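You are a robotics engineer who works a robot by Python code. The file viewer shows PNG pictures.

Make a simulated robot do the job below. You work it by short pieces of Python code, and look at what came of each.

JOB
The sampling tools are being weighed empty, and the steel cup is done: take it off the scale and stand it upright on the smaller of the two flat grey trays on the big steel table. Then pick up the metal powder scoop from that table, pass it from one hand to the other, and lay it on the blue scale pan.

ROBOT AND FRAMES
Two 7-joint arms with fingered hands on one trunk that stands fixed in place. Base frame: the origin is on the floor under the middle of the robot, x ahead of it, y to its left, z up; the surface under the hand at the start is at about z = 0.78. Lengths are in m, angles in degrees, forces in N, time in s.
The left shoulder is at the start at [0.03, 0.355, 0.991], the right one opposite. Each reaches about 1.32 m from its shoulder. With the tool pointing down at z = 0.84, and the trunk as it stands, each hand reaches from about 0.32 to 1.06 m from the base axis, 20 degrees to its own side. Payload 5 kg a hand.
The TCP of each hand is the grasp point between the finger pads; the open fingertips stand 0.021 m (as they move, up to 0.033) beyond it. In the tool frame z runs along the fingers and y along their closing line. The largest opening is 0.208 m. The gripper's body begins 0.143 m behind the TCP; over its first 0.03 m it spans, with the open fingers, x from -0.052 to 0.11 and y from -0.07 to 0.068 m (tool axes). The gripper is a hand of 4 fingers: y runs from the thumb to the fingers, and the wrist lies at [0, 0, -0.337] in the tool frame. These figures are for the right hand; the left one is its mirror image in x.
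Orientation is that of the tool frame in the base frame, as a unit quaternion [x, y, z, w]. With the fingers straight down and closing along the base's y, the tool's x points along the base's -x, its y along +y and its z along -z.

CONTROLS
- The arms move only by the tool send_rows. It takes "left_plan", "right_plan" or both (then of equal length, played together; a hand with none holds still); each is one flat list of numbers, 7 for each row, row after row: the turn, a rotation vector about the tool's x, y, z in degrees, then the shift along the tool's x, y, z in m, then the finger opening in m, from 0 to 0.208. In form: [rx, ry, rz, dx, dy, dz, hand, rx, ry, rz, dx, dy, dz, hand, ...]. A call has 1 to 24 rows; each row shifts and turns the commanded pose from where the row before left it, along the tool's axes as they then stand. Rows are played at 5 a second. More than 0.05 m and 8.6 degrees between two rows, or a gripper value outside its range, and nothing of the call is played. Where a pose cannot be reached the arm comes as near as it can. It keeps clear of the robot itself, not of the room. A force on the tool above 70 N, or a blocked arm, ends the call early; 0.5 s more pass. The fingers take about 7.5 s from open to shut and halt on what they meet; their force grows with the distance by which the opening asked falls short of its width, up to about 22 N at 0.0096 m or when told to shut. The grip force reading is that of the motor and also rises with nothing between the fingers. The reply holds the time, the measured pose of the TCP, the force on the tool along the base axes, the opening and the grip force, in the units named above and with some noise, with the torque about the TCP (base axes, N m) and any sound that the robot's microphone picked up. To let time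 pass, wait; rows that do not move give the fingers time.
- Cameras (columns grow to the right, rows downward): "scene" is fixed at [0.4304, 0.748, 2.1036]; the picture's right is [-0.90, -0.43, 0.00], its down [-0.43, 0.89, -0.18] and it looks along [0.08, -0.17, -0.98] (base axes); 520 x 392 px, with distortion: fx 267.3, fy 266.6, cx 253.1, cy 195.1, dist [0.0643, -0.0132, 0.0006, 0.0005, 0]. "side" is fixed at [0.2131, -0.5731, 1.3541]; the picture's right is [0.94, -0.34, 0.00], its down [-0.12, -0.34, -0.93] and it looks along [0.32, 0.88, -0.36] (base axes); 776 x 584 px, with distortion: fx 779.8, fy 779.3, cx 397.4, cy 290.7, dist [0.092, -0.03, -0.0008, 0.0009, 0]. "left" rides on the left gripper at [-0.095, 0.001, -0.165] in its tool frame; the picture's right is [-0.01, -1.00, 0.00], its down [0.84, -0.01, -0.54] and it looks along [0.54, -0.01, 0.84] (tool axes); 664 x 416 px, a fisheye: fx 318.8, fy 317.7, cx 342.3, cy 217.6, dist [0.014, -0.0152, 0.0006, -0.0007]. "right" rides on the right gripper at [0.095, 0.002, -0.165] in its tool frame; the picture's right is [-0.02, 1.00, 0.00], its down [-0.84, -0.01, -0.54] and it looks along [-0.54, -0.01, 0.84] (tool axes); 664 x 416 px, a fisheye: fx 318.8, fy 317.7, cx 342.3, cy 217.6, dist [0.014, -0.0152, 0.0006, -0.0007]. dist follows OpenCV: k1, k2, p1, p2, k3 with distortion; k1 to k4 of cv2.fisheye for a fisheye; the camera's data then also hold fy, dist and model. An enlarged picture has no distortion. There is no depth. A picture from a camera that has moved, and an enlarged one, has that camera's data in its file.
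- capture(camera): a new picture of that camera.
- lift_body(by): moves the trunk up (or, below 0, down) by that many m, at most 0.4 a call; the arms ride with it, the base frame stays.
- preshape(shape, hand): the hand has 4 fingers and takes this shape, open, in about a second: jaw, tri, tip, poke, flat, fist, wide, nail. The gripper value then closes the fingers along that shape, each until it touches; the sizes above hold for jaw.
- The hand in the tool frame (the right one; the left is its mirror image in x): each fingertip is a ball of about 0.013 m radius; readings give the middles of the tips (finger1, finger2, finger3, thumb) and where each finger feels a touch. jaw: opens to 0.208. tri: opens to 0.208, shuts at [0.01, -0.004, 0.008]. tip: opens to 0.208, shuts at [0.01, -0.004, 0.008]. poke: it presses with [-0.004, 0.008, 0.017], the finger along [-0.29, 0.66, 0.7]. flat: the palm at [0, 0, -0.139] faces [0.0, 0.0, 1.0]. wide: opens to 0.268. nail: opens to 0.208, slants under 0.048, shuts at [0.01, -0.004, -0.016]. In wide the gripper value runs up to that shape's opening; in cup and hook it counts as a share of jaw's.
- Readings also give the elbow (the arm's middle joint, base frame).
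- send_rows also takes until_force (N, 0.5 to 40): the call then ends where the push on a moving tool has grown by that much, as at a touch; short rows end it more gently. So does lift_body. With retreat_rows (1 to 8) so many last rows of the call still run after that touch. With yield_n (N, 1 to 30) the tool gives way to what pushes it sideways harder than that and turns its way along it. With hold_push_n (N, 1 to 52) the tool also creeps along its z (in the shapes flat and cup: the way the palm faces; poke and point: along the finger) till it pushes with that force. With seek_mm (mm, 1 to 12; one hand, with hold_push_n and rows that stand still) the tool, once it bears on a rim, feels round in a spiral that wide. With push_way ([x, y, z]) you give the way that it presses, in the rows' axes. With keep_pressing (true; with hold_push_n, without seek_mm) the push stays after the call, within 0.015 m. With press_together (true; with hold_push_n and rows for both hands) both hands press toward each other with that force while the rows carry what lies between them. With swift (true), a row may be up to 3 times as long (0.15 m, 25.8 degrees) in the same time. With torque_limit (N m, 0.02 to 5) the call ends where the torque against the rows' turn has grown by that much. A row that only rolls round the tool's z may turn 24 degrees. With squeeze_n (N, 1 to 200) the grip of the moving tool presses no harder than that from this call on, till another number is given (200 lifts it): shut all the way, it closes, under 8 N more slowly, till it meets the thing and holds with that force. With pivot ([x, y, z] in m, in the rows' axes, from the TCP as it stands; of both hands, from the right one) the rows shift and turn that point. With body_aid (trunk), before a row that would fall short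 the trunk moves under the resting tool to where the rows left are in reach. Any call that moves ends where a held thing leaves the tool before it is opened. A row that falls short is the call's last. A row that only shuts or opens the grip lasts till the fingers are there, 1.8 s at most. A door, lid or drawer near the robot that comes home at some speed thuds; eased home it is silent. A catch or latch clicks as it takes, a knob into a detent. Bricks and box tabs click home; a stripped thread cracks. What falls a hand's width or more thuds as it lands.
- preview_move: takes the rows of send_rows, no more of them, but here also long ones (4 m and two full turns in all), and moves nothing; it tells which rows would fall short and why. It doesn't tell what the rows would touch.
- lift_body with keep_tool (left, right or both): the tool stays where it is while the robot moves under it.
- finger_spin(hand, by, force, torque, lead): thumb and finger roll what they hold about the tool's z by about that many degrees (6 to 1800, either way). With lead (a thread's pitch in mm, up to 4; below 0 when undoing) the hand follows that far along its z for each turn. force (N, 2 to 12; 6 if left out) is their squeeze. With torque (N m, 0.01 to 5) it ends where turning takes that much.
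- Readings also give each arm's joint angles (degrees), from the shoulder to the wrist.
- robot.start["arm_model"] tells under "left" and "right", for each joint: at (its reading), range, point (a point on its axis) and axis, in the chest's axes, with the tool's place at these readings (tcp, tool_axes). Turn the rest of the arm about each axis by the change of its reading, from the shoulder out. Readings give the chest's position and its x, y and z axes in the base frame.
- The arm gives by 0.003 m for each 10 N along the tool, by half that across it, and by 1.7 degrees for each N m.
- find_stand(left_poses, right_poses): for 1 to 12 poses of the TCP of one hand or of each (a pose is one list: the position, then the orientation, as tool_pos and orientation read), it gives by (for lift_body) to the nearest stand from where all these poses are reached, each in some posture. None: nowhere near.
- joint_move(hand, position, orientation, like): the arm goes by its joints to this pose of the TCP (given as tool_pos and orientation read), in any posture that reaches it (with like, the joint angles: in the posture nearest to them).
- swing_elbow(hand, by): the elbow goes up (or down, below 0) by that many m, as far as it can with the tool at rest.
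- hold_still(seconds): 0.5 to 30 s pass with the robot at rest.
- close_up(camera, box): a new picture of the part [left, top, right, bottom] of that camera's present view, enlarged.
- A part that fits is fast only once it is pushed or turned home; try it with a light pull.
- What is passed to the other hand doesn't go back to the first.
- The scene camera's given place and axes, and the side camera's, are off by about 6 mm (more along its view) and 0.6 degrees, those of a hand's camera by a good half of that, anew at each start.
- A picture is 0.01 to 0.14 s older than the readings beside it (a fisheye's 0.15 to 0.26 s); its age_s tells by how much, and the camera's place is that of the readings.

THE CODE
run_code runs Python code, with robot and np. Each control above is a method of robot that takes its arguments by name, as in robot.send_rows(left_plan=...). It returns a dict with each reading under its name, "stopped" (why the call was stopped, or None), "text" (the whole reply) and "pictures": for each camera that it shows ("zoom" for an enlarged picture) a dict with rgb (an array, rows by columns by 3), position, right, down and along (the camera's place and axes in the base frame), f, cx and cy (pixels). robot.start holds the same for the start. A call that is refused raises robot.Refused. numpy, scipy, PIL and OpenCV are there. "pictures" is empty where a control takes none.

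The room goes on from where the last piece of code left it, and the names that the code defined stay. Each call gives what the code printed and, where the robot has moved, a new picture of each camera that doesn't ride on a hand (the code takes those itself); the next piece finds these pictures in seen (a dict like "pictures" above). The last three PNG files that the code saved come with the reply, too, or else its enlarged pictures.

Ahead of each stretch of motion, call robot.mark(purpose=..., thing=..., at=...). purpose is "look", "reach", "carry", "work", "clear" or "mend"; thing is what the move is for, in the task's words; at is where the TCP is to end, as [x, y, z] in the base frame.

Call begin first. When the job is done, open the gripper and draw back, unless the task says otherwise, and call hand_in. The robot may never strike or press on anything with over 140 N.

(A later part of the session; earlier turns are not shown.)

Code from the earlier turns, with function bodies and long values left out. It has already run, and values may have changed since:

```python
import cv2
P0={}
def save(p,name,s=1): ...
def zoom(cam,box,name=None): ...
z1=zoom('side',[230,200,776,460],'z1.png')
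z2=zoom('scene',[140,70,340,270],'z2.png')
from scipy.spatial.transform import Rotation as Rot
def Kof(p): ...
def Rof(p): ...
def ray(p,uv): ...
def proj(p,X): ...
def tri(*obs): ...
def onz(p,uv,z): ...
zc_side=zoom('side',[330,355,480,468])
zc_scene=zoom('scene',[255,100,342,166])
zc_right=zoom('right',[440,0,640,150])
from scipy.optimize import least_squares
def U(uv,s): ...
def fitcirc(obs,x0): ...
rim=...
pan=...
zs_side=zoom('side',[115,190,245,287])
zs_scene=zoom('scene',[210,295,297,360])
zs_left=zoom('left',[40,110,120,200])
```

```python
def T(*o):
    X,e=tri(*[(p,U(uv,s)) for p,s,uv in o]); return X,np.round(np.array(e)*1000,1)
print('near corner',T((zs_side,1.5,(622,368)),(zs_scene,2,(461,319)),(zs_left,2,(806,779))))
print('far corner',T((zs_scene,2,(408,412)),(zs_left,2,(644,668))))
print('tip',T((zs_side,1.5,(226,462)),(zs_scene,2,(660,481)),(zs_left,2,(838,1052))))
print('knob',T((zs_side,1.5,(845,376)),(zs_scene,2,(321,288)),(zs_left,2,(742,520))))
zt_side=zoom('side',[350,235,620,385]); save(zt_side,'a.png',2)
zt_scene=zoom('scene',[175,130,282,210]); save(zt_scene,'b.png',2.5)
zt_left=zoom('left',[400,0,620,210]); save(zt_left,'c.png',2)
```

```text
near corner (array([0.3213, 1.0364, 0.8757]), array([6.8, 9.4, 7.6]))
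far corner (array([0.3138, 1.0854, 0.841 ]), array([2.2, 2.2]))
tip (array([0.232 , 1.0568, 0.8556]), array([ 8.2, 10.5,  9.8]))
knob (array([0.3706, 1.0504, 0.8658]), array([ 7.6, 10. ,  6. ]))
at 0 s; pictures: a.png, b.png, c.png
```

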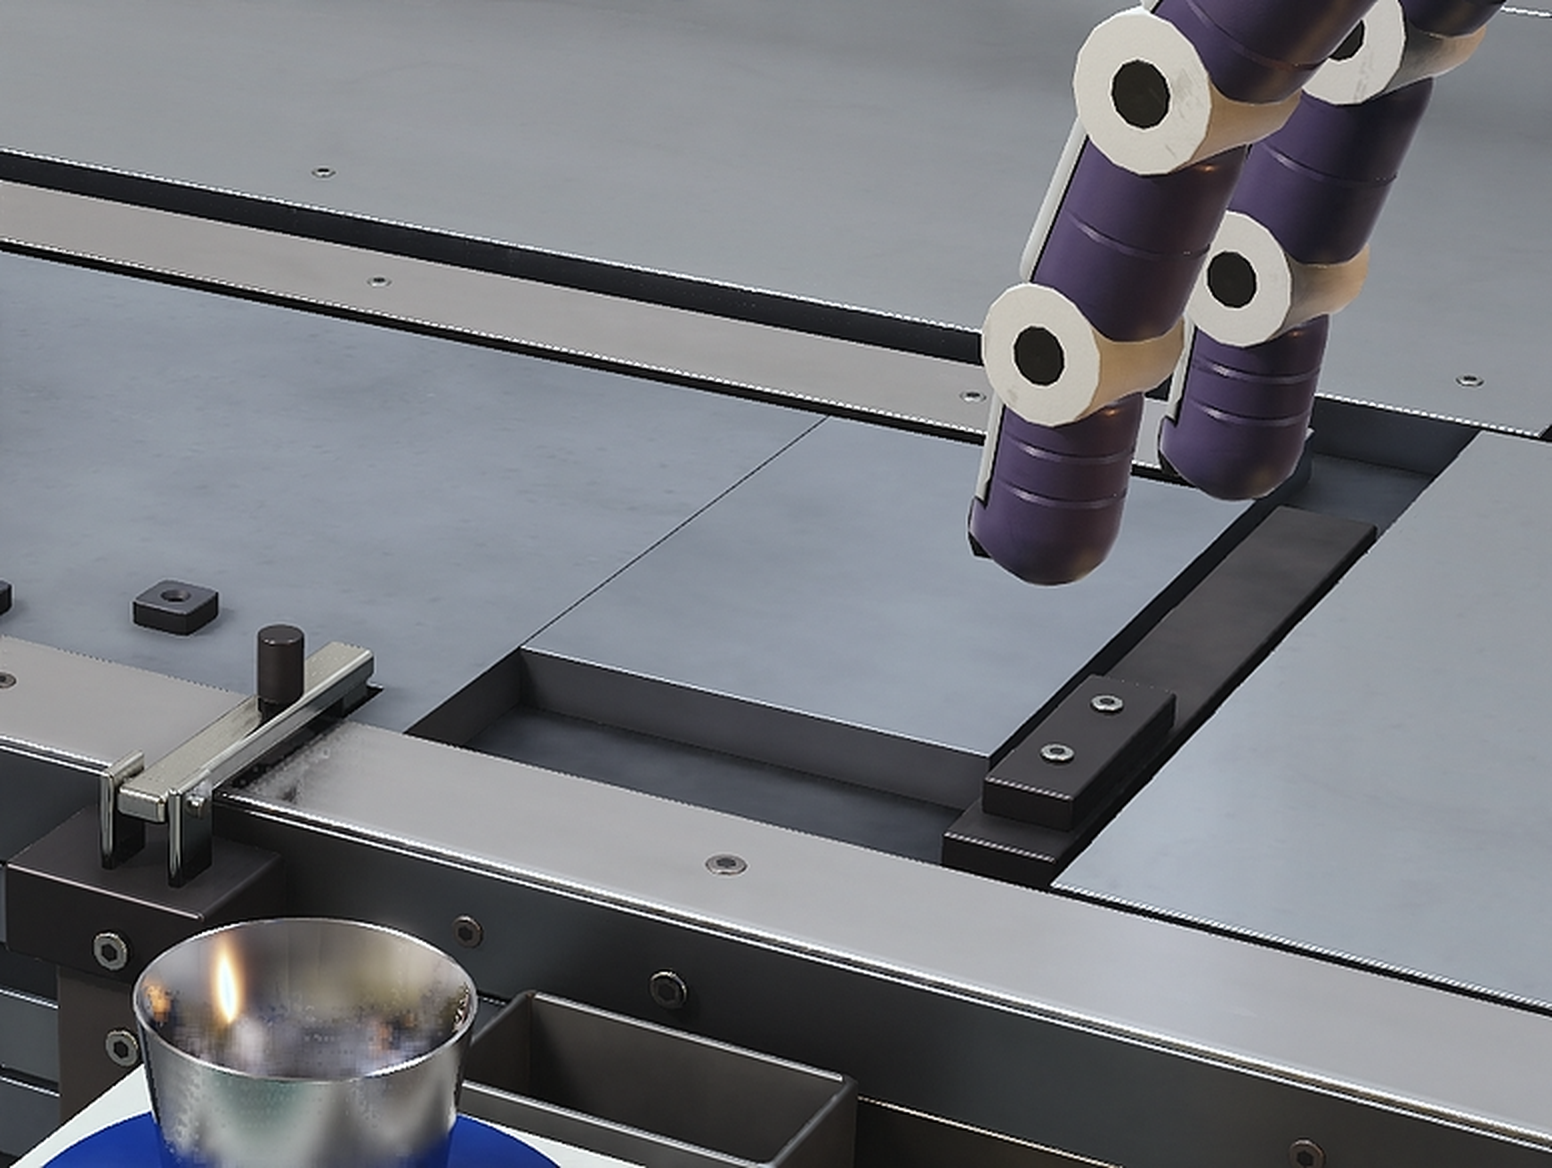

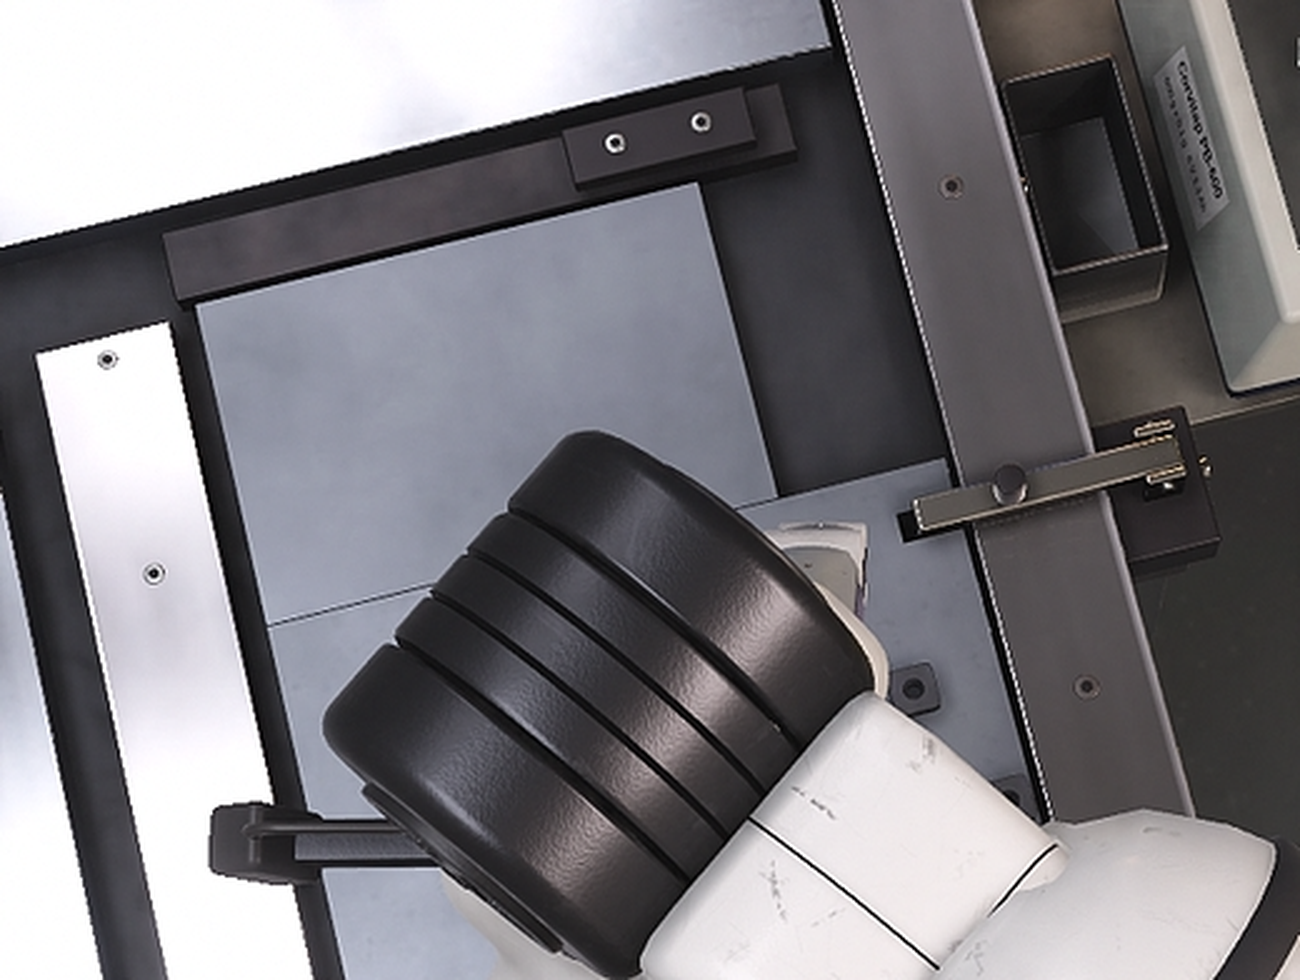

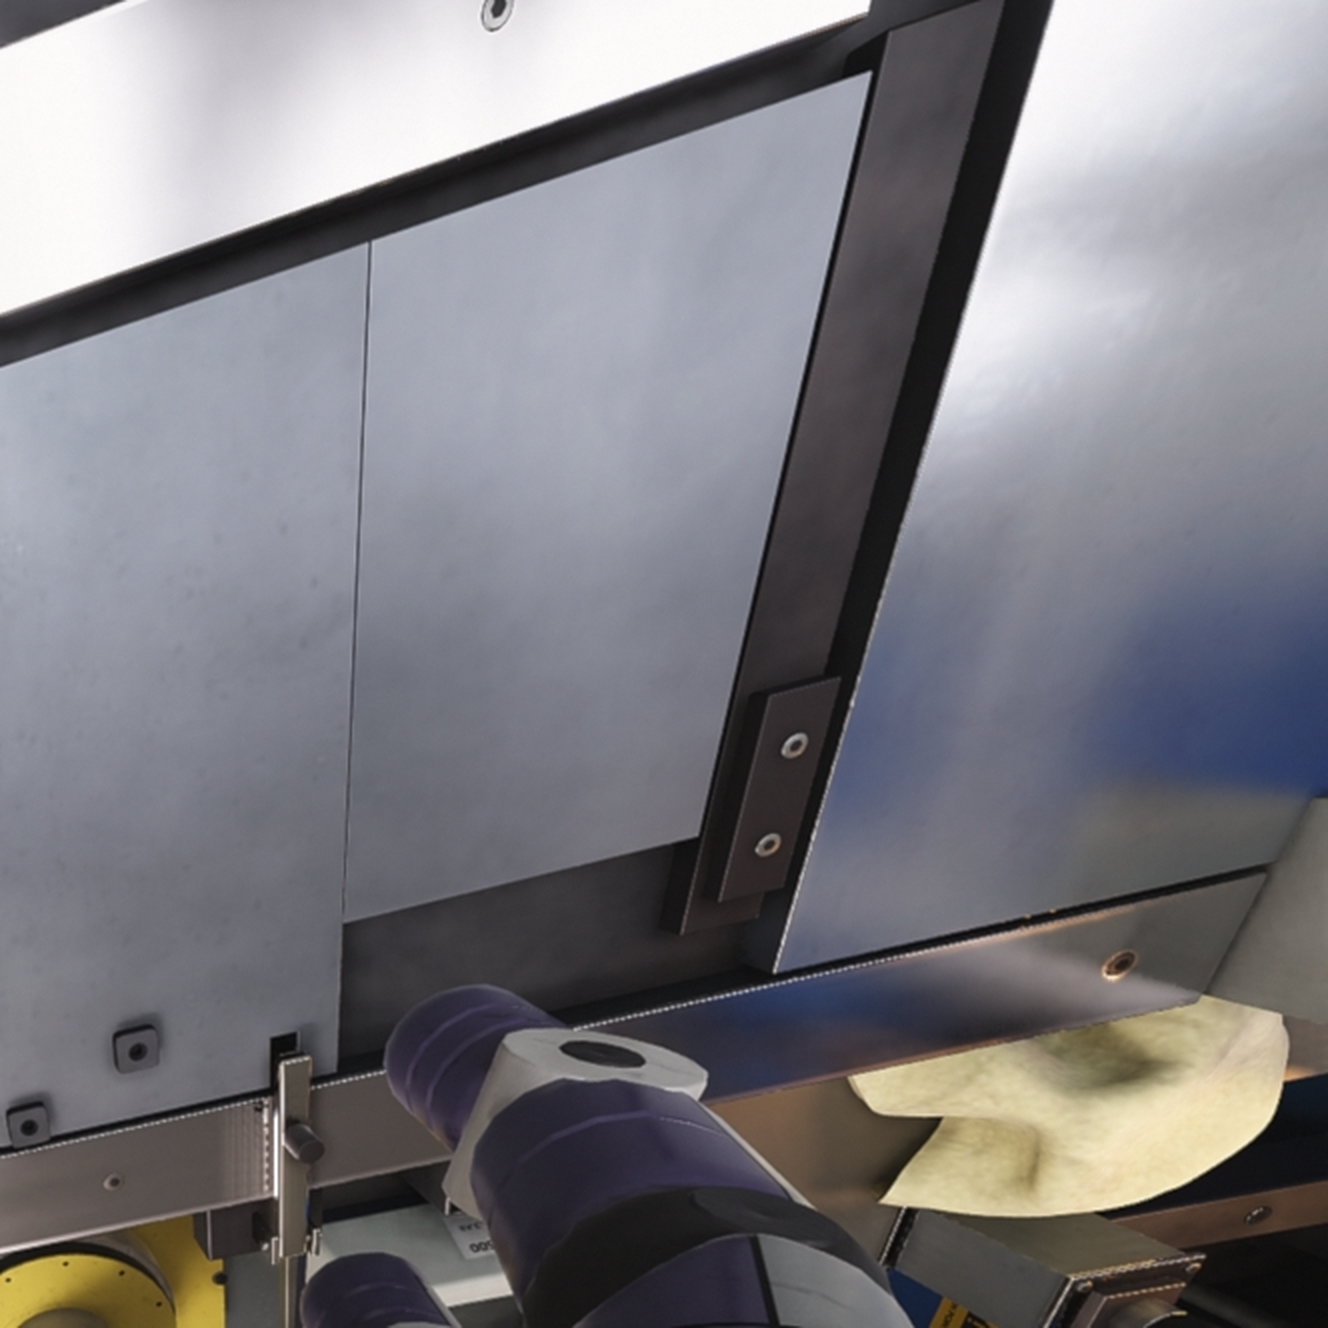

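```python
zt_right=zoom('right',[590,150,660,300]); save(zt_right,'a.png',2)
zr2=zoom('right',[360,170,560,320]); save(zr2,'b.png',2)
zl2=zoom('left',[120,0,330,250]); save(zl2,'c.png',2)
```

```text
at 0 s; pictures: a.png, b.png, c.png
```

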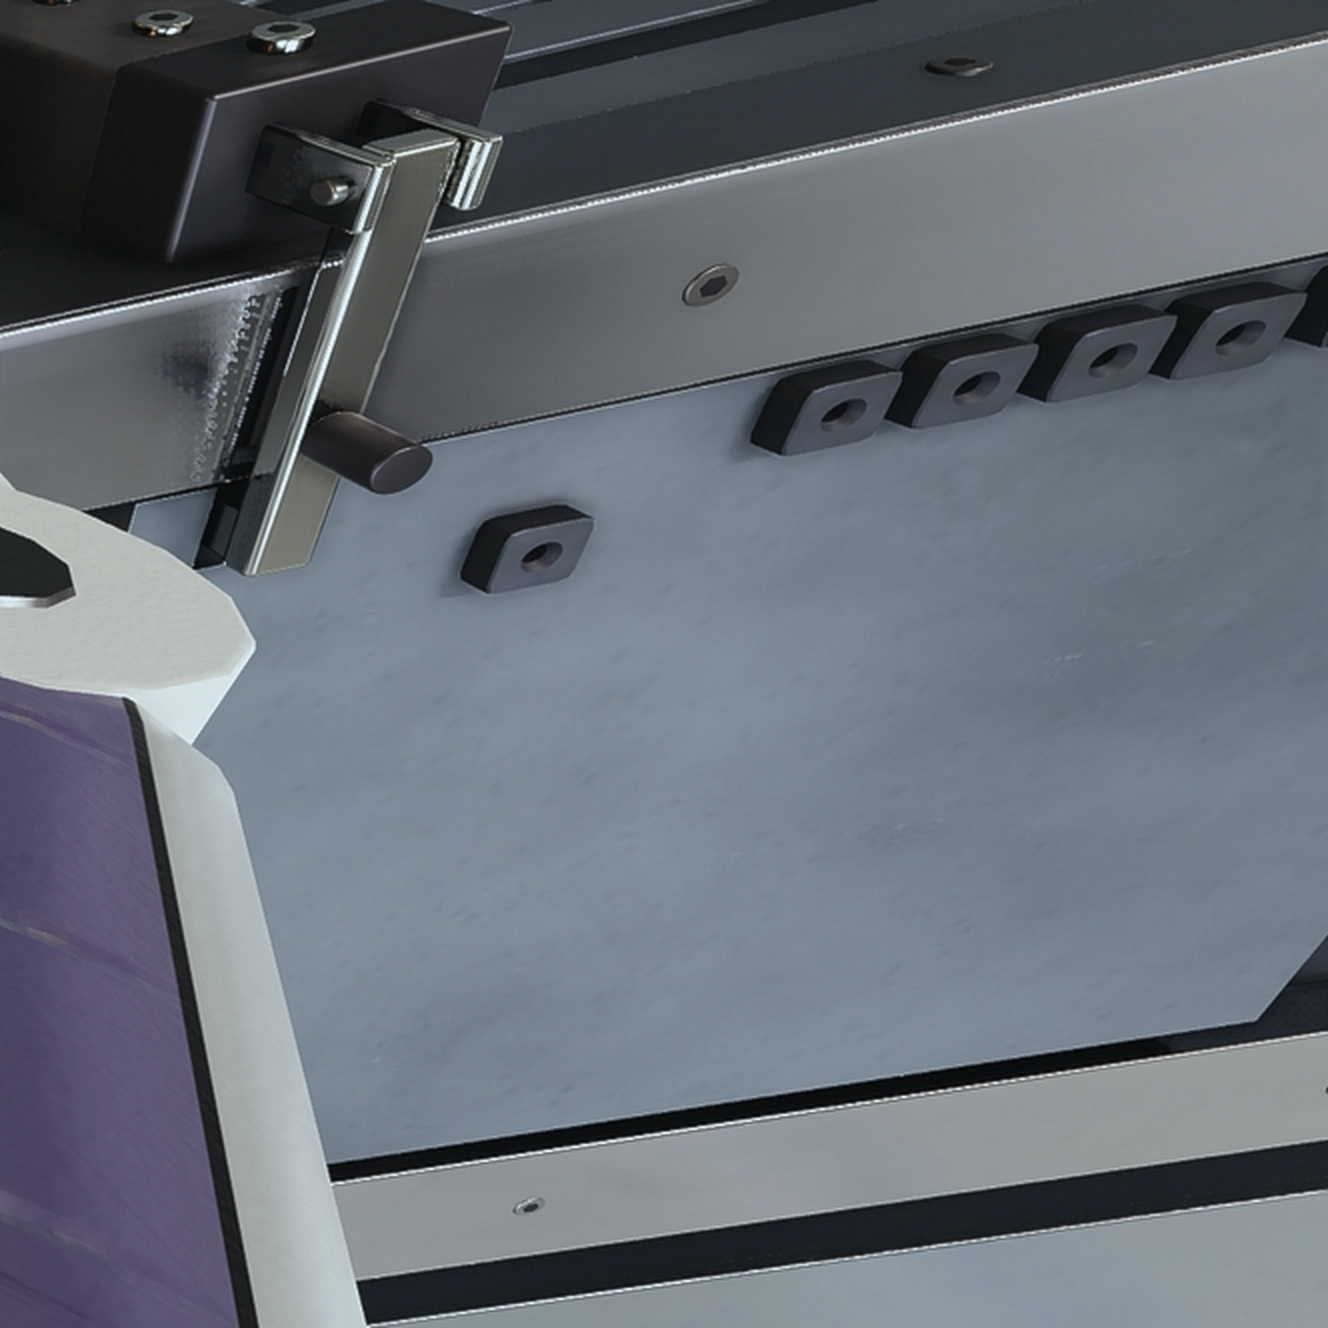

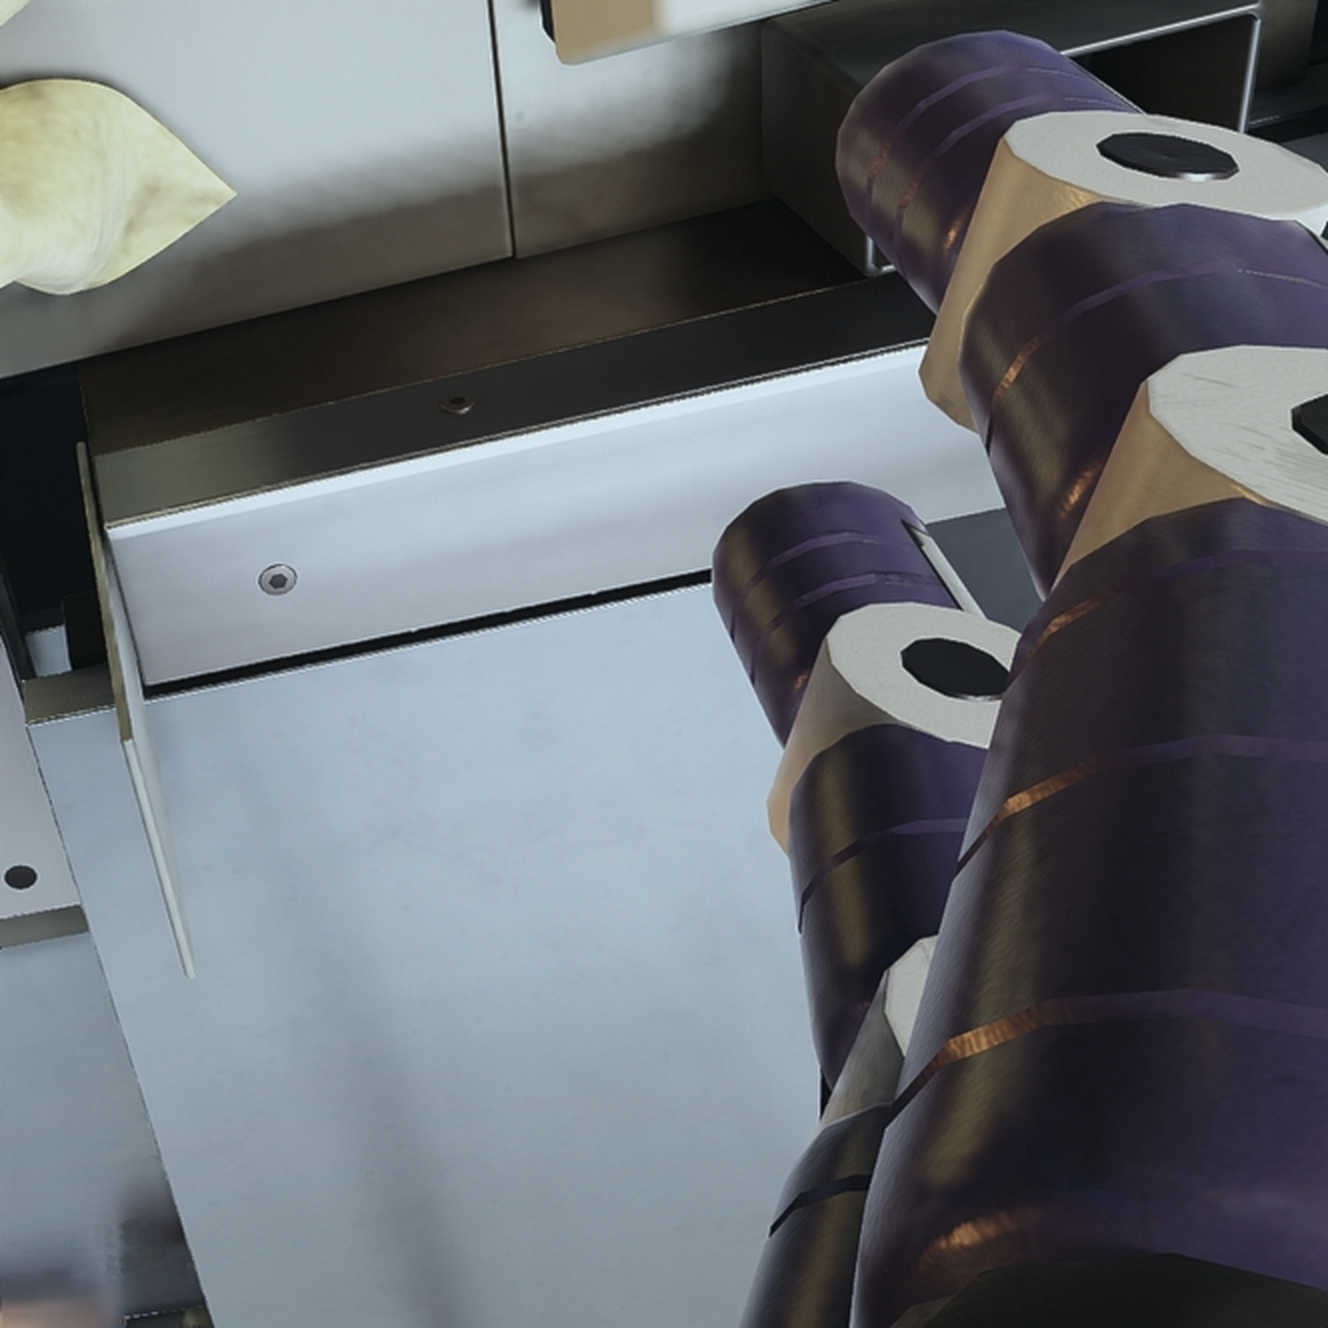

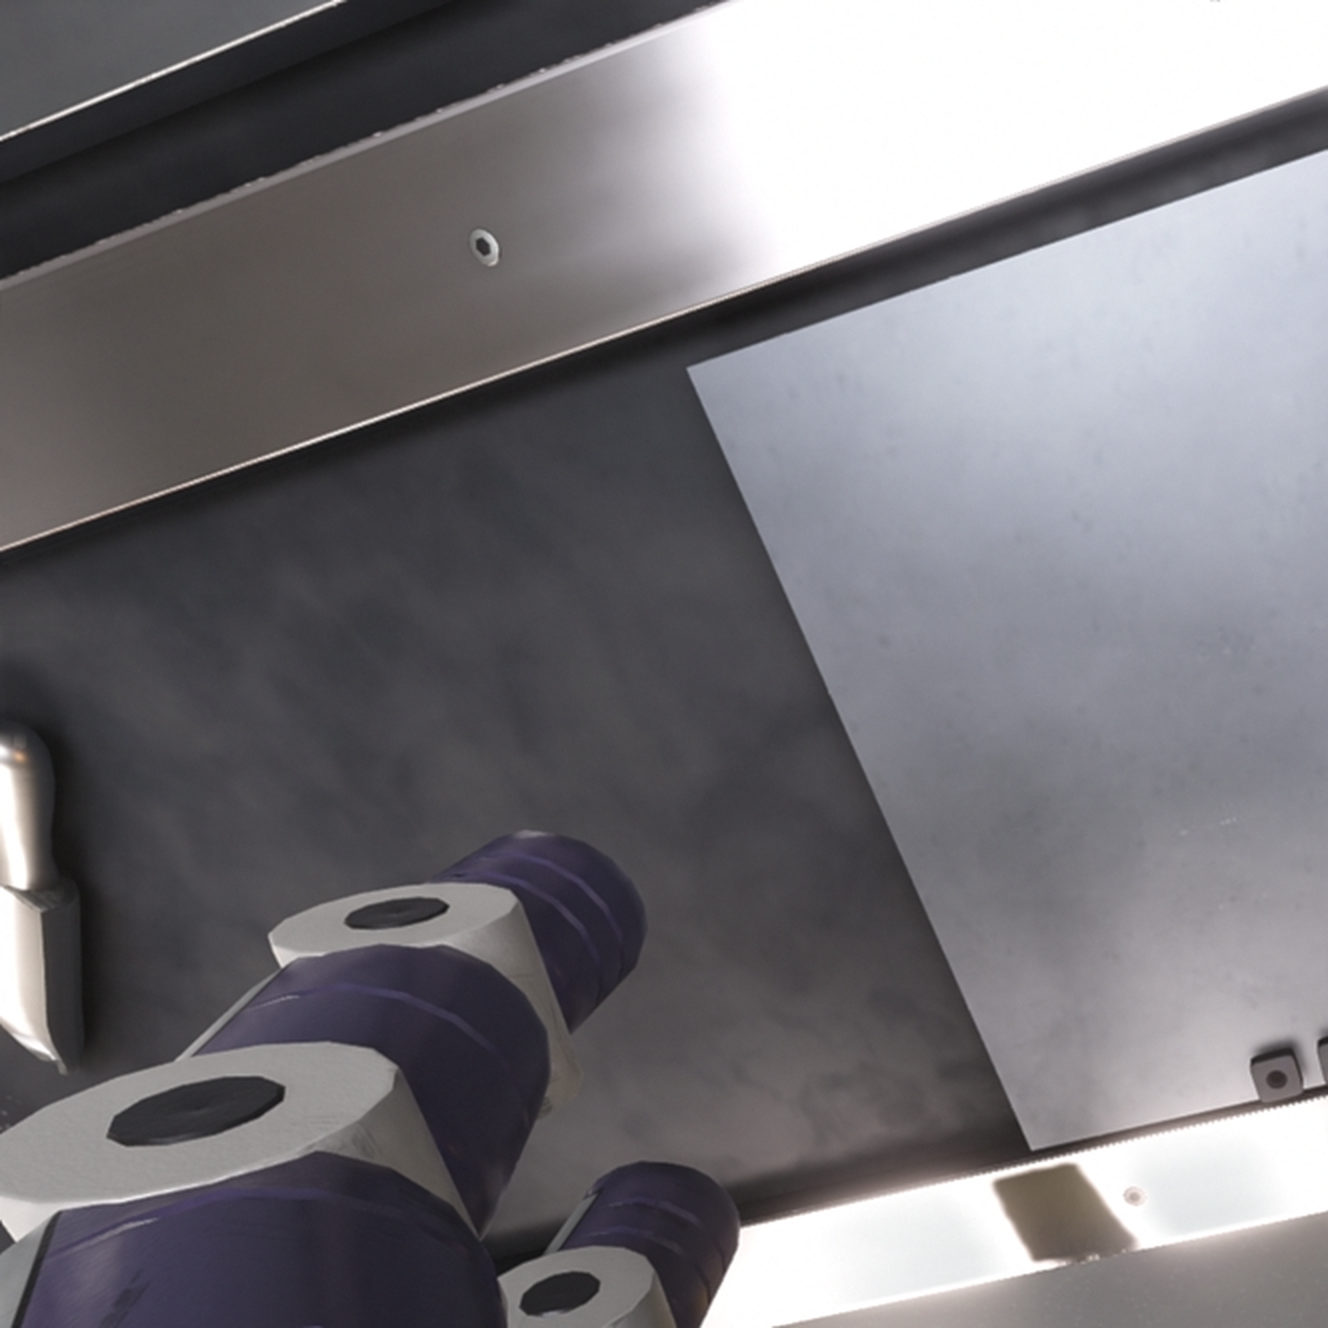

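```python
zs2=zoom('side',[130,200,390,350]); save(zs2,'d.png',2)
zsc2=zoom('scene',[190,230,330,340]); save(zsc2,'e.png',2.5)
zs3=zoom('side',[260,70,440,190]); save(zs3,'f.png',1.5)
```

```text
at 0 s; pictures: d.png, e.png, f.png
```

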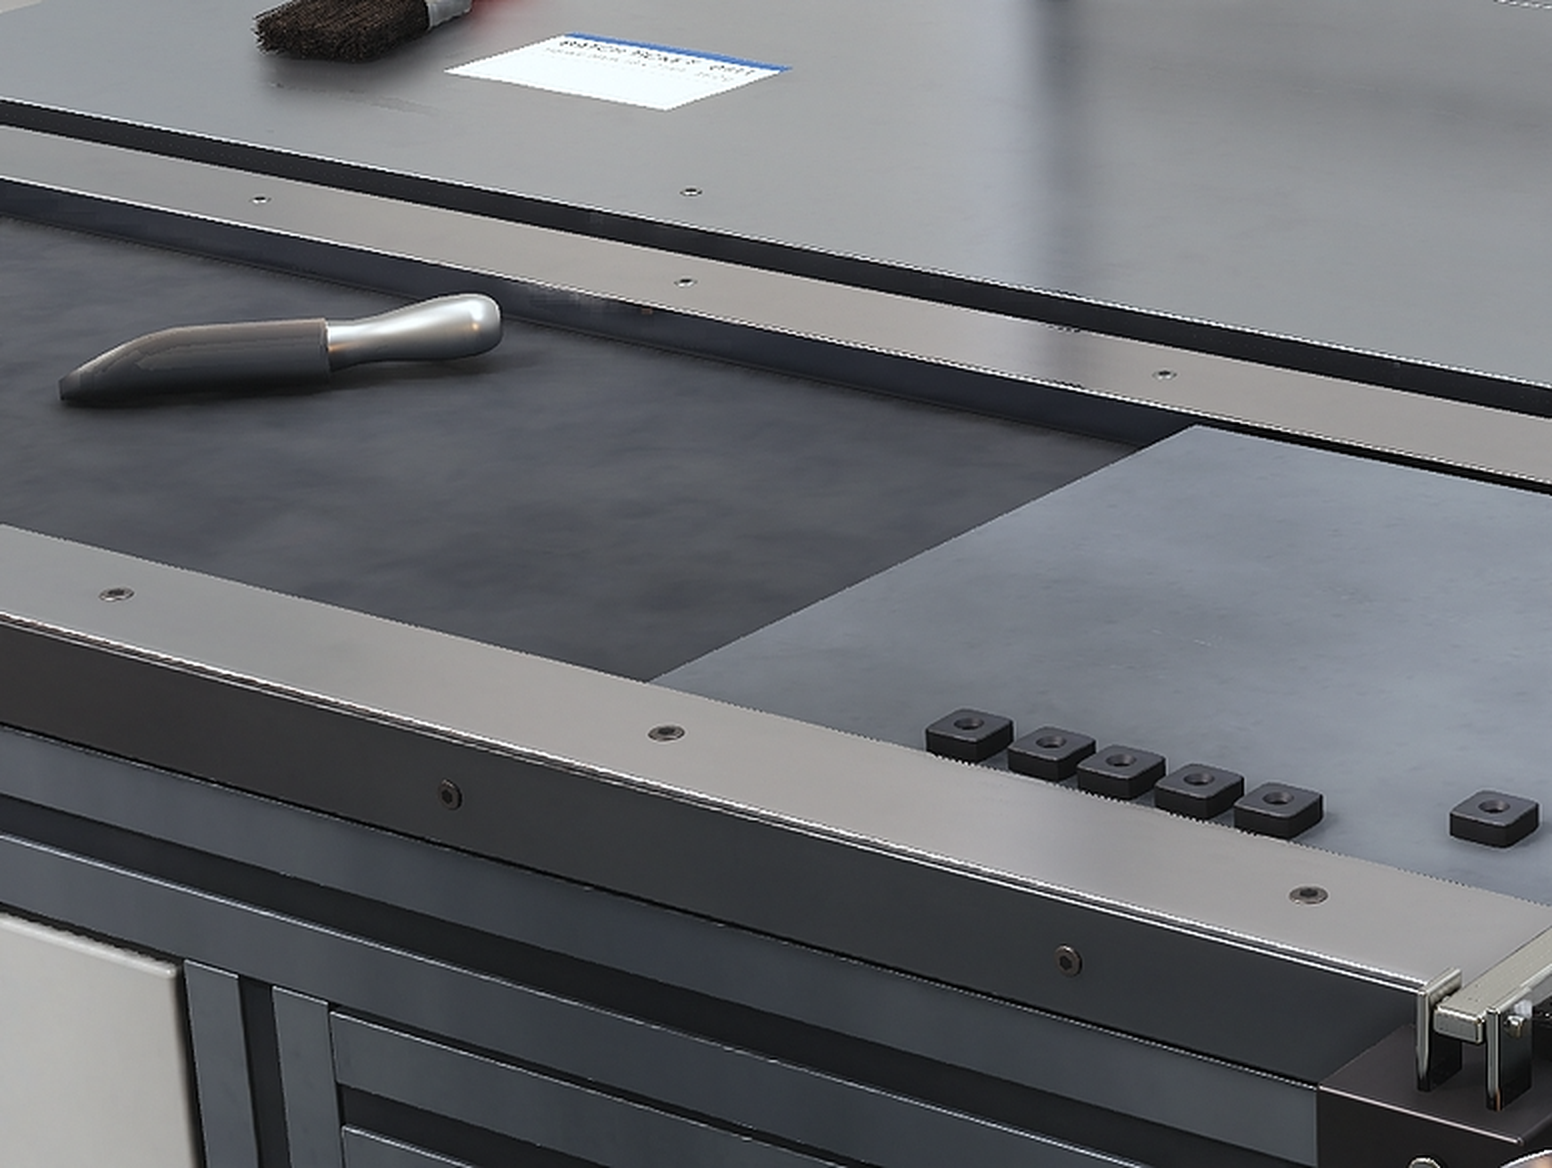

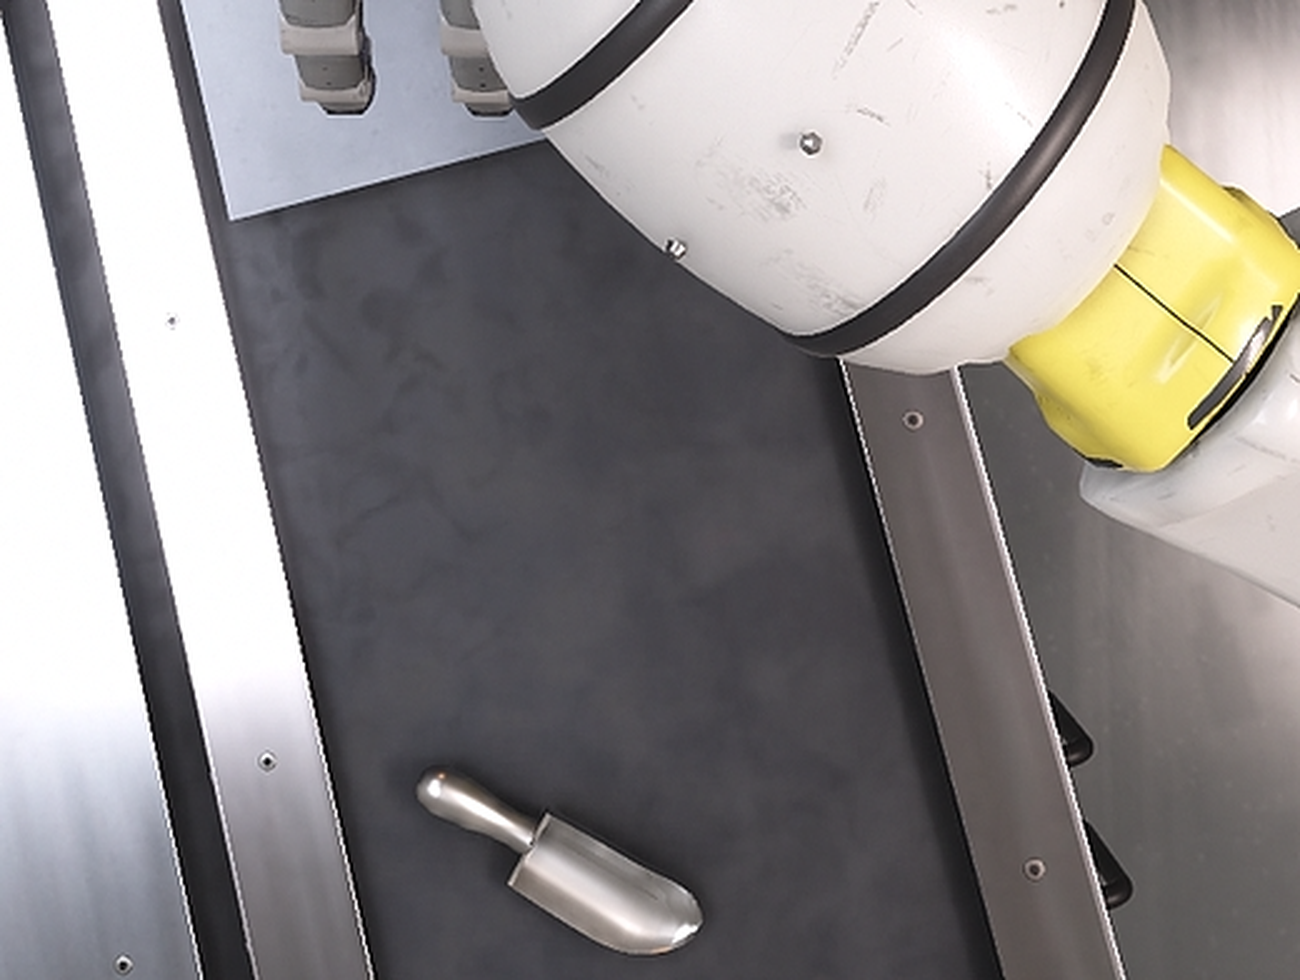

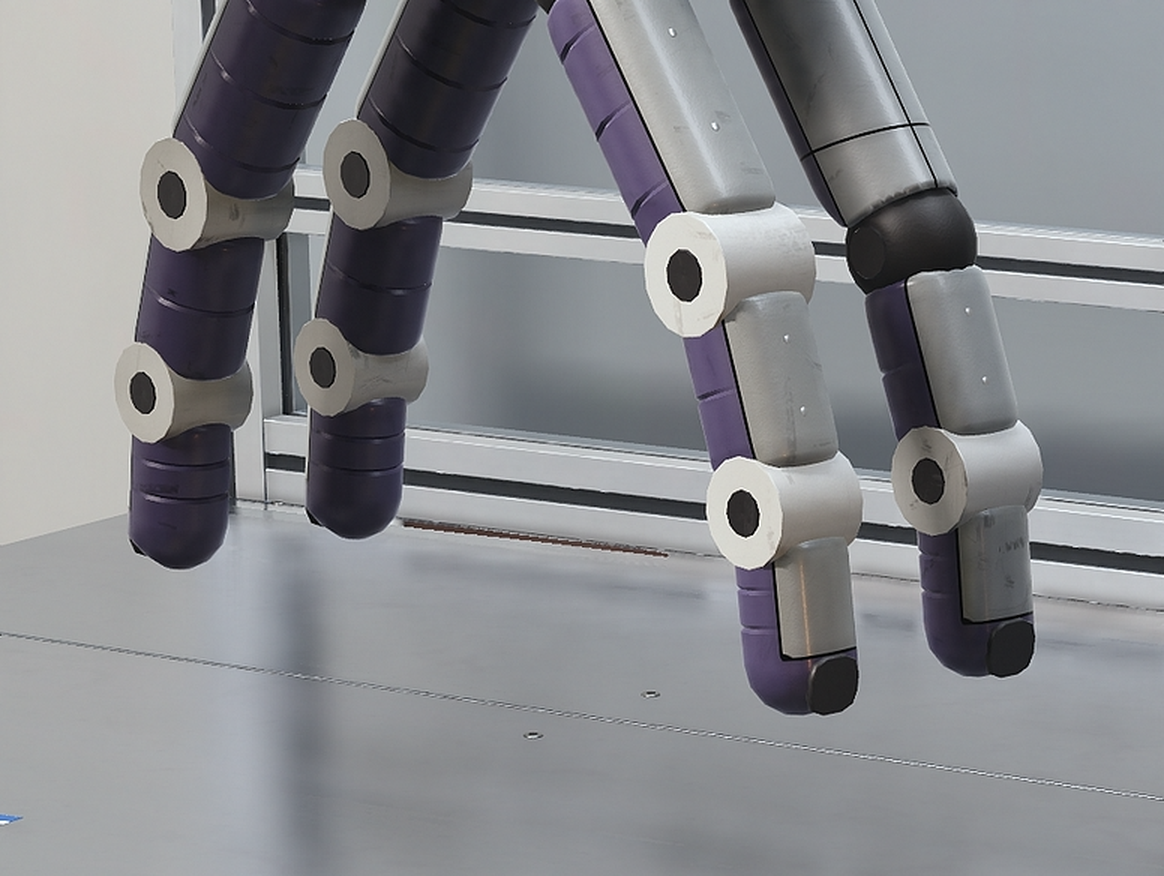

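```python
S=robot.start
def pose(r,h): return np.array(r[h+'_tool_pos'],float),Rot.from_quat(r[h+'_orientation'])
def tipsW(r,h):
    p,R=pose(r,h); return p+R.apply(np.array(r[h+'_fingertips']))
for z,c in [(z1,'side'),(z2,'scene'),(zc_side,'side'),(zc_scene,'scene'),(zc_right,'right'),(zs_side,'side'),(zs_scene,'scene'),(zs_left,'left'),(zt_side,'side'),(zt_scene,'scene'),(zt_left,'left'),(zt_right,'right'),(zr2,'right'),(zl2,'left'),(zs2,'side'),(zsc2,'scene'),(zs3,'side')]+[(P0[c],c) for c in P0]: z['cam']=c
PTS={
'nutS':[(zt_side,2,(176,596)),(zs2,2,(1494,805)),(zt_scene,2.5,(913,688)),(zt_left,2,(138,1051)),(zt_right,2,(541,556))],
'nut1':[(zs2,2,(1278,797)),(zt_left,2,(30,1126)),(zt_right,2,(843,415))],
'nut5':[(zs2,2,(969,723)),(zl2,2,(1276,1079))],
'knob':[(zt_side,2,(281,634)),(zt_scene,2.5,(1009,479)),(zt_left,2,(311,1150)),(zt_right,2,(402,469))],
'A':[(zs2,2,(1308,894)),(zt_scene,2.5,(1087,686)),(zt_left,2,(113,1181)),(zt_right,2,(712,285))],
'B':[(zt_side,2,(726,863)),(zt_scene,2.5,(951,186))],
'C':[(zt_left,2,(1121,964)),(zr2,2,(278,580)),(z1,1,(571,388))],
'D':[(zs2,2,(666,732)),(zl2,2,(1134,1195))],
'E':[(zs2,2,(116,593)),(zsc2,2.5,(912,419))],
'F1':[(zs2,2,(1164,374)),(zsc2,2.5,(171,321)),(zl2,2,(484,245))],
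'F2':[(zs2,2,(686,281)),(zsc2,2.5,(267,761)),(zs_scene,2,(88,249)),(zs_left,2,(516,5))],
'bigfar':[(zs2,2,(1197,425)),(zsc2,2.5,(230,220)),(zl2,2,(687,368)),(zt_right,2,(1256,1020))],
't1':[(zt_side,2,(829,417)),(zt_scene,2.5,(267,627)),(zt_left,2,(370,241))],
't2':[(zt_side,2,(523,647)),(zt_scene,2.5,(778,497)),(zt_left,2,(344,923))],
't3':[(zt_side,2,(988,756)),(zt_scene,2.5,(697,182)),(zt_left,2,(698,836))],
't4':[(zt_scene,2.5,(195,305)),(zt_left,2,(871,71))],
's1':[(zt_side,2,(1106,702)),(zt_scene,2.5,(615,143)),(zt_left,2,(795,745))],
's2':[(zt_side,2,(1057,751)),(zt_scene,2.5,(701,121)),(zt_left,2,(768,844))],
'G':[(zt_side,2,(972,396)),(zt_scene,2.5,(154,573)),(zt_left,2,(497,10))],
'H':[(zt_side,2,(379,280)),(zt_right,2,(529,1206))],
'dot':[(zc_scene,2,(809,502)),(zc_right,2,(571,592)),(P0['side'],2,(583,986))],
'cloth':[(zc_scene,2,(35,168)),(zr2,2,(236,193)),(zt_left,2,(880,1201))],
'sc_near':[(zs_side,1.5,(622,368)),(zs_scene,2,(461,319)),(zs_left,2,(806,779))],
}
tl=tipsW(S,'left');tr=tipsW(S,'right')
ANCH=[(zs3,1.5,(178,522),tl[1]),(zs3,1.5,(355,492),tl[0]),(zs3,1.5,(800,660),tl[2]),(zs3,1.5,(979,623),tl[3]),(zt_side,2,(1046,512),tr[0]),(zt_side,2,(1233,430),tr[1])]
CAMS=['scene','side','left','right']
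COR={c:np.zeros(6) for c in CAMS}
def corr(p,cor=None):
    c=(cor or COR)[p['cam']]; R0=Rof(p); R=R0@Rot.from_rotvec(c[:3]).as_matrix()
    q=dict(p); q['position']=np.array(p['position'])+R0@c[3:]; q['right'],q['down'],q['along']=R.T; return q
def BA(PTS,ANCH,level=[]):
    names=list(PTS); X0=[T(*PTS[n])[0] for n in names]
    pre=lambda p,s,uv:(CAMS.index(p['cam']),np.array(p['position']),Rof(p),Rof(p).T@ray(p,U(uv,s))[1])
    O=[(i,)+pre(*o) for i,n in enumerate(names) for o in PTS[n]]; AN=[pre(*a[:3])+(a[3],) for a in ANCH]
    def res(x):
        C=x[:24].reshape(4,6);X=x[24:].reshape(-1,3);out=[];dR=Rot.from_rotvec(C[:,:3]).as_matrix()
        for i,c,o,R0,d in O:
            v=X[i]-(o+R0@C[c,3:]); out+=list(np.cross(v,R0@dR[c]@d)/0.0006)
        for c,o,R0,d,XA in AN:
            v=XA-(o+R0@C[c,3:]); out+=list(np.cross(v,R0@dR[c]@d)/0.002)
        for c in range(4):
            k=1 if c<2 else .55
            out+=list(C[c,:3]/np.radians(.45*k))+list(C[c,3:]/(np.array([.005,.005,.009])*k))
        for g in level:
            zz=np.array([X[names.index(n),2] for n in g]); out+=list((zz-zz.mean())/0.0005)
        return np.array(out)
    r=least_squares(res,np.r_[np.zeros(24),np.ravel(X0)])
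    return {c:r.x[6*i:6*i+6] for i,c in enumerate(CAMS)},dict(zip(names,r.x[24:].reshape(-1,3))),r
COR,XP,rr=BA(PTS,ANCH,level=[['A','B','C','D','E'],['F1','F2','G','H'],['t1','t2','t3','t4']])
def TC(*o):
    X,e=tri(*[(corr(p),U(uv,s)) for p,s,uv in o]); return X,np.round(np.array(e)*1000,1)
for c in CAMS: print(c,np.degrees(COR[c][:3]),COR[c][3:]*1000)
for n in PTS: print(n,*TC(*PTS[n]))
for p,s,uv,X in ANCH:
    o,d=ray(corr(p),U(uv,s)); v=X-o; print((v-d*(v@d))*1000)
for nm,o in (('rim',rim),('pan',pan)): print(nm,fitcirc([(corr(p),s,q) for p,s,q in o],[0.48,0.17,0.9,0.04]))
print('far corner',TC((zs_scene,2,(408,412)),(zs_left,2,(644,668))))
print('tip',TC((zs_side,1.5,(226,462)),(zs_scene,2,(660,481)),(zs_left,2,(838,1052))))
print('knob',TC((zs_side,1.5,(845,376)),(zs_scene,2,(321,288)),(zs_left,2,(742,520))))
```

```text
scene [ 2.7718  0.4015 -0.0233] [-5.5978 34.4893 49.4861]
side [ 0.0124 -0.5083 -0.4375] [11.1289 -3.8803 41.1788]
left [ 1.0306 -0.2831 -0.924 ] [19.7844 21.8945 20.2421]
right [-0.0187 -0.3519 -0.619 ] [13.8552 -2.2244 -1.2859]
nutS [0.5686 0.4882 0.887 ] [0.4 0.3 1.8 2.6 1.6]
nut1 [0.52   0.5099 0.8872] [0.8 2.4 1.6]
nut5 [0.4575 0.5824 0.8871] [1.3 1.3]
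knob [0.5688 0.4075 0.9092] [0.7 2.  3.5 2.5]
A [0.5121 0.4592 0.883 ] [0.3 2.6 3.4 1.4]
B [0.6406 0.3021 0.8853] [0.1 0.1]
C [0.7739 0.1589 0.8799] [2.1 3.8 2. ]
D [0.3836 0.6094 0.8832] [1.9 1.9]
E [0.2525 0.7677 0.8827] [0.3 0.3]
F1 [0.5817 0.8765 0.8813] [1.1 0.5 0.8]
F2 [0.4521 1.0257 0.8842] [1.5 1.4 1.2 3.1]
bigfar [0.5789 0.8237 0.88  ] [1.3 1.  1.2 0.9]
t1 [0.7958 0.5702 0.88  ] [0.2 1.3 1.4]
t2 [0.6476 0.4426 0.8796] [0.5 2.  1.8]
t3 [0.7312 0.3443 0.8796] [1.4 3.3 3.2]
t4 [0.8822 0.4702 0.8776] [1.8 1.8]
s1 [0.7642 0.3468 0.8883] [1.4 3.3 3.1]
s2 [0.7388 0.3248 0.888 ] [1.5 3.9 3.7]
G [0.8429 0.5708 0.881 ] [0.6 1.1 1.5]
H [0.71   0.7162 0.8839] [0.1 0.1]
dot [0.357  0.1375 0.8566] [6.1 6.4 3.1]
cloth [0.6868 0.1156 0.8523] [20.  10.4 20.8]
sc_near [0.3294 0.9879 0.8921] [0.2 3.1 2.9]
[-5.1664  1.5854  2.9426]
[-4.4097  1.5359  2.6858]
[-2.5283  1.272   1.9386]
[-1.5162  0.9104  1.5816]
[ 1.5953 -3.1702 -4.9963]
[ 3.2601 -4.1073 -4.7451]
rim (array([0.4898, 0.17  , 0.9452, 0.0327]), array([-1.7476,  1.256 , -1.7321,  1.857 , -1.7124,  3.3111,  1.0173,
        1.2638, -3.0087,  1.0802, -3.6341,  2.107 ]))
pan (array([0.4898, 0.1696, 0.8927, 0.0583]), array([-1.4212,  1.2137,  1.7565, -2.0453, -1.0206, -1.5381,  1.5639,
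        3.5784,  2.636 , -4.8287,  2.7511, -3.8517,  0.7651]))
far corner (array([0.3324, 1.0231, 0.8825]), array([2.8, 2.8]))
tip (array([0.2457, 1.006 , 0.8727]), array([0.8, 4.8, 5. ]))
knob (array([0.3757, 1.0012, 0.8833]), array([2.4, 2.6, 4. ]))
at 0 s; pictures: none, as the robot has not moved
```

```python
PTS['cloth']=PTS['cloth'][:2]
def BA(PTS,ANCH,level=[]):
    names=list(PTS); X0=[T(*PTS[n])[0] for n in names]
    pre=lambda p,s,uv:(CAMS.index(p['cam']),np.array(p['position']),Rof(p),Rof(p).T@ray(p,U(uv,s))[1])
    O=[(i,)+pre(*o) for i,n in enumerate(names) for o in PTS[n]]; AN=[pre(*a[:3])+(a[3],) for a in ANCH]
    def res(x):
        C=x[:24].reshape(4,6);X=x[24:].reshape(-1,3);out=[];dR=Rot.from_rotvec(C[:,:3]).as_matrix()
        for i,c,o,R0,d in O:
            v=X[i]-(o+R0@C[c,3:]); out+=list(np.cross(v/np.linalg.norm(v),R0@dR[c]@d)/(0.0005 if c<2 else 0.0012))
        for c,o,R0,d,XA in AN:
            v=XA-(o+R0@C[c,3:]); out+=list(np.cross(v,R0@dR[c]@d)/0.0015)
        for c in range(4):
            k=1 if c<2 else .55
            out+=list(C[c,:3]/np.radians(.45*k))+list(C[c,3:]/(np.array([.005,.005,.009])*k))
        for g in level:
            zz=np.array([X[names.index(n),2] for n in g]); out+=list((zz-zz.mean())/0.0007)
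        return np.array(out)
    r=least_squares(res,np.r_[np.zeros(24),np.ravel(X0)],loss='soft_l1',f_scale=2.5,x_scale=0.01,max_nfev=60)
    return {c:r.x[6*i:6*i+6] for i,c in enumerate(CAMS)},dict(zip(names,r.x[24:].reshape(-1,3))),r
LEV=[['A','B','C','D','E'],['F1','F2','G','H'],['t1','t2','t3','t4']]
COR,XP,rr=BA(PTS,ANCH,level=LEV)
def report():
    for c in CAMS: print(c,np.degrees(COR[c][:3]),COR[c][3:]*1000)
    for n in PTS: print(n,*TC(*PTS[n]))
    for p,s,uv,X in ANCH:
        o,d=ray(corr(p),U(uv,s)); v=X-o; print((v-d*(v@d))*1000)
report()
for nm,o in (('rim',rim),('pan',pan)): print(nm,fitcirc([(corr(p),s,q) for p,s,q in o],[0.48,0.17,0.9,0.04]))
print('far corner',TC((zs_scene,2,(408,412)),(zs_left,2,(644,668))))
print('tip',TC((zs_side,1.5,(226,462)),(zs_scene,2,(660,481)),(zs_left,2,(838,1052))))
print('knob',TC((zs_side,1.5,(845,376)),(zs_scene,2,(321,288)),(zs_left,2,(742,520))))
```

```text
scene [ 0.1905 -0.4798  0.1213] [ 0.6921 -1.486   4.2926]
side [ 0.0767 -0.1085 -0.4228] [1.5079 2.0507 4.2169]
left [-0.165  -0.3754  0.0864] [-5.0993  1.404   0.853 ]
right [ 0.1253 -0.1052 -0.3029] [-3.1102 -0.5521 -4.381 ]
nutS [0.5726 0.5066 0.873 ] [0.2 0.3 0.1 0.  0.1]
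nut1 [0.5208 0.5303 0.8731] [0.3 0.3 0. ]
nut5 [0.4551 0.6082 0.873 ] [0.1 0.1]
knob [0.5724 0.4215 0.8963] [0.1 0.1 0.3 0.4]
A [0.5129 0.4765 0.869 ] [0.1 0.4 0.4 0.1]
B [0.6485 0.315  0.8692] [0. 0.]
C [0.7837 0.1536 0.8689] [0.3 0.3 0.1]
D [0.3773 0.6379 0.869 ] [0. 0.]
E [0.242  0.7986 0.8692] [0.2 0.2]
F1 [0.5901 0.9148 0.867 ] [0.2 0.1 0.2]
F2 [0.4543 1.0753 0.8677] [0.2 0.3 0.1 0.4]
bigfar [0.5864 0.8589 0.8671] [0.4 0.2 0.2 0.5]
t1 [0.8114 0.5917 0.8661] [0.2 0.4 0.3]
t2 [0.6548 0.4588 0.8658] [0.5 0.2 0.3]
t3 [0.7413 0.3558 0.866 ] [0.2 0.2 0.2]
t4 [0.8982 0.4881 0.8668] [0.1 0.1]
s1 [0.7759 0.3582 0.875 ] [0.1 0.1 0.1]
s2 [0.7492 0.3354 0.8749] [0.1 0.3 0.3]
G [0.8607 0.592  0.8671] [0.  0.2 0.2]
H [0.7259 0.7541 0.867 ] [0.2 0.2]
dot [0.3494 0.1421 0.8351] [0.2 0.3 0.1]
cloth [0.7191 0.1194 0.782 ] [0.4 0.4]
sc_near [0.3246 1.0361 0.8769] [0.2 0.2 0.3]
[0.1897 0.0565 0.502 ]
[-0.5151  0.1265  0.01  ]
[-0.3196  0.2436  0.5998]
[-0.8252  0.2902 -0.0936]
[ 0.379  -0.3063 -0.1913]
[ 0.3764 -0.5645 -0.7465]
rim (array([0.4898, 0.176 , 0.9297, 0.0343]), array([-0.3017,  0.0332,  0.3496,  0.0884,  0.1901,  0.4693, -0.0837,
        0.2006,  0.0821, -0.1143, -0.2566, -0.3926]))
pan (array([0.4897, 0.1766, 0.8741, 0.0614]), array([-0.4676,  0.3226,  0.3252, -0.1893,  0.4363, -0.1726,  0.2036,
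       -0.2272, -0.2106, -0.1742, -0.1992,  0.2563,  0.3368]))
far corner (array([0.3268, 1.0752, 0.8637]), array([0., 0.]))
tip (array([0.2357, 1.0568, 0.8564]), array([1.1, 1.7, 2.2]))
knob (array([0.3736, 1.05  , 0.8673]), array([2. , 0.8, 1.6]))
at 0 s; pictures: none, as the robot has not moved
```

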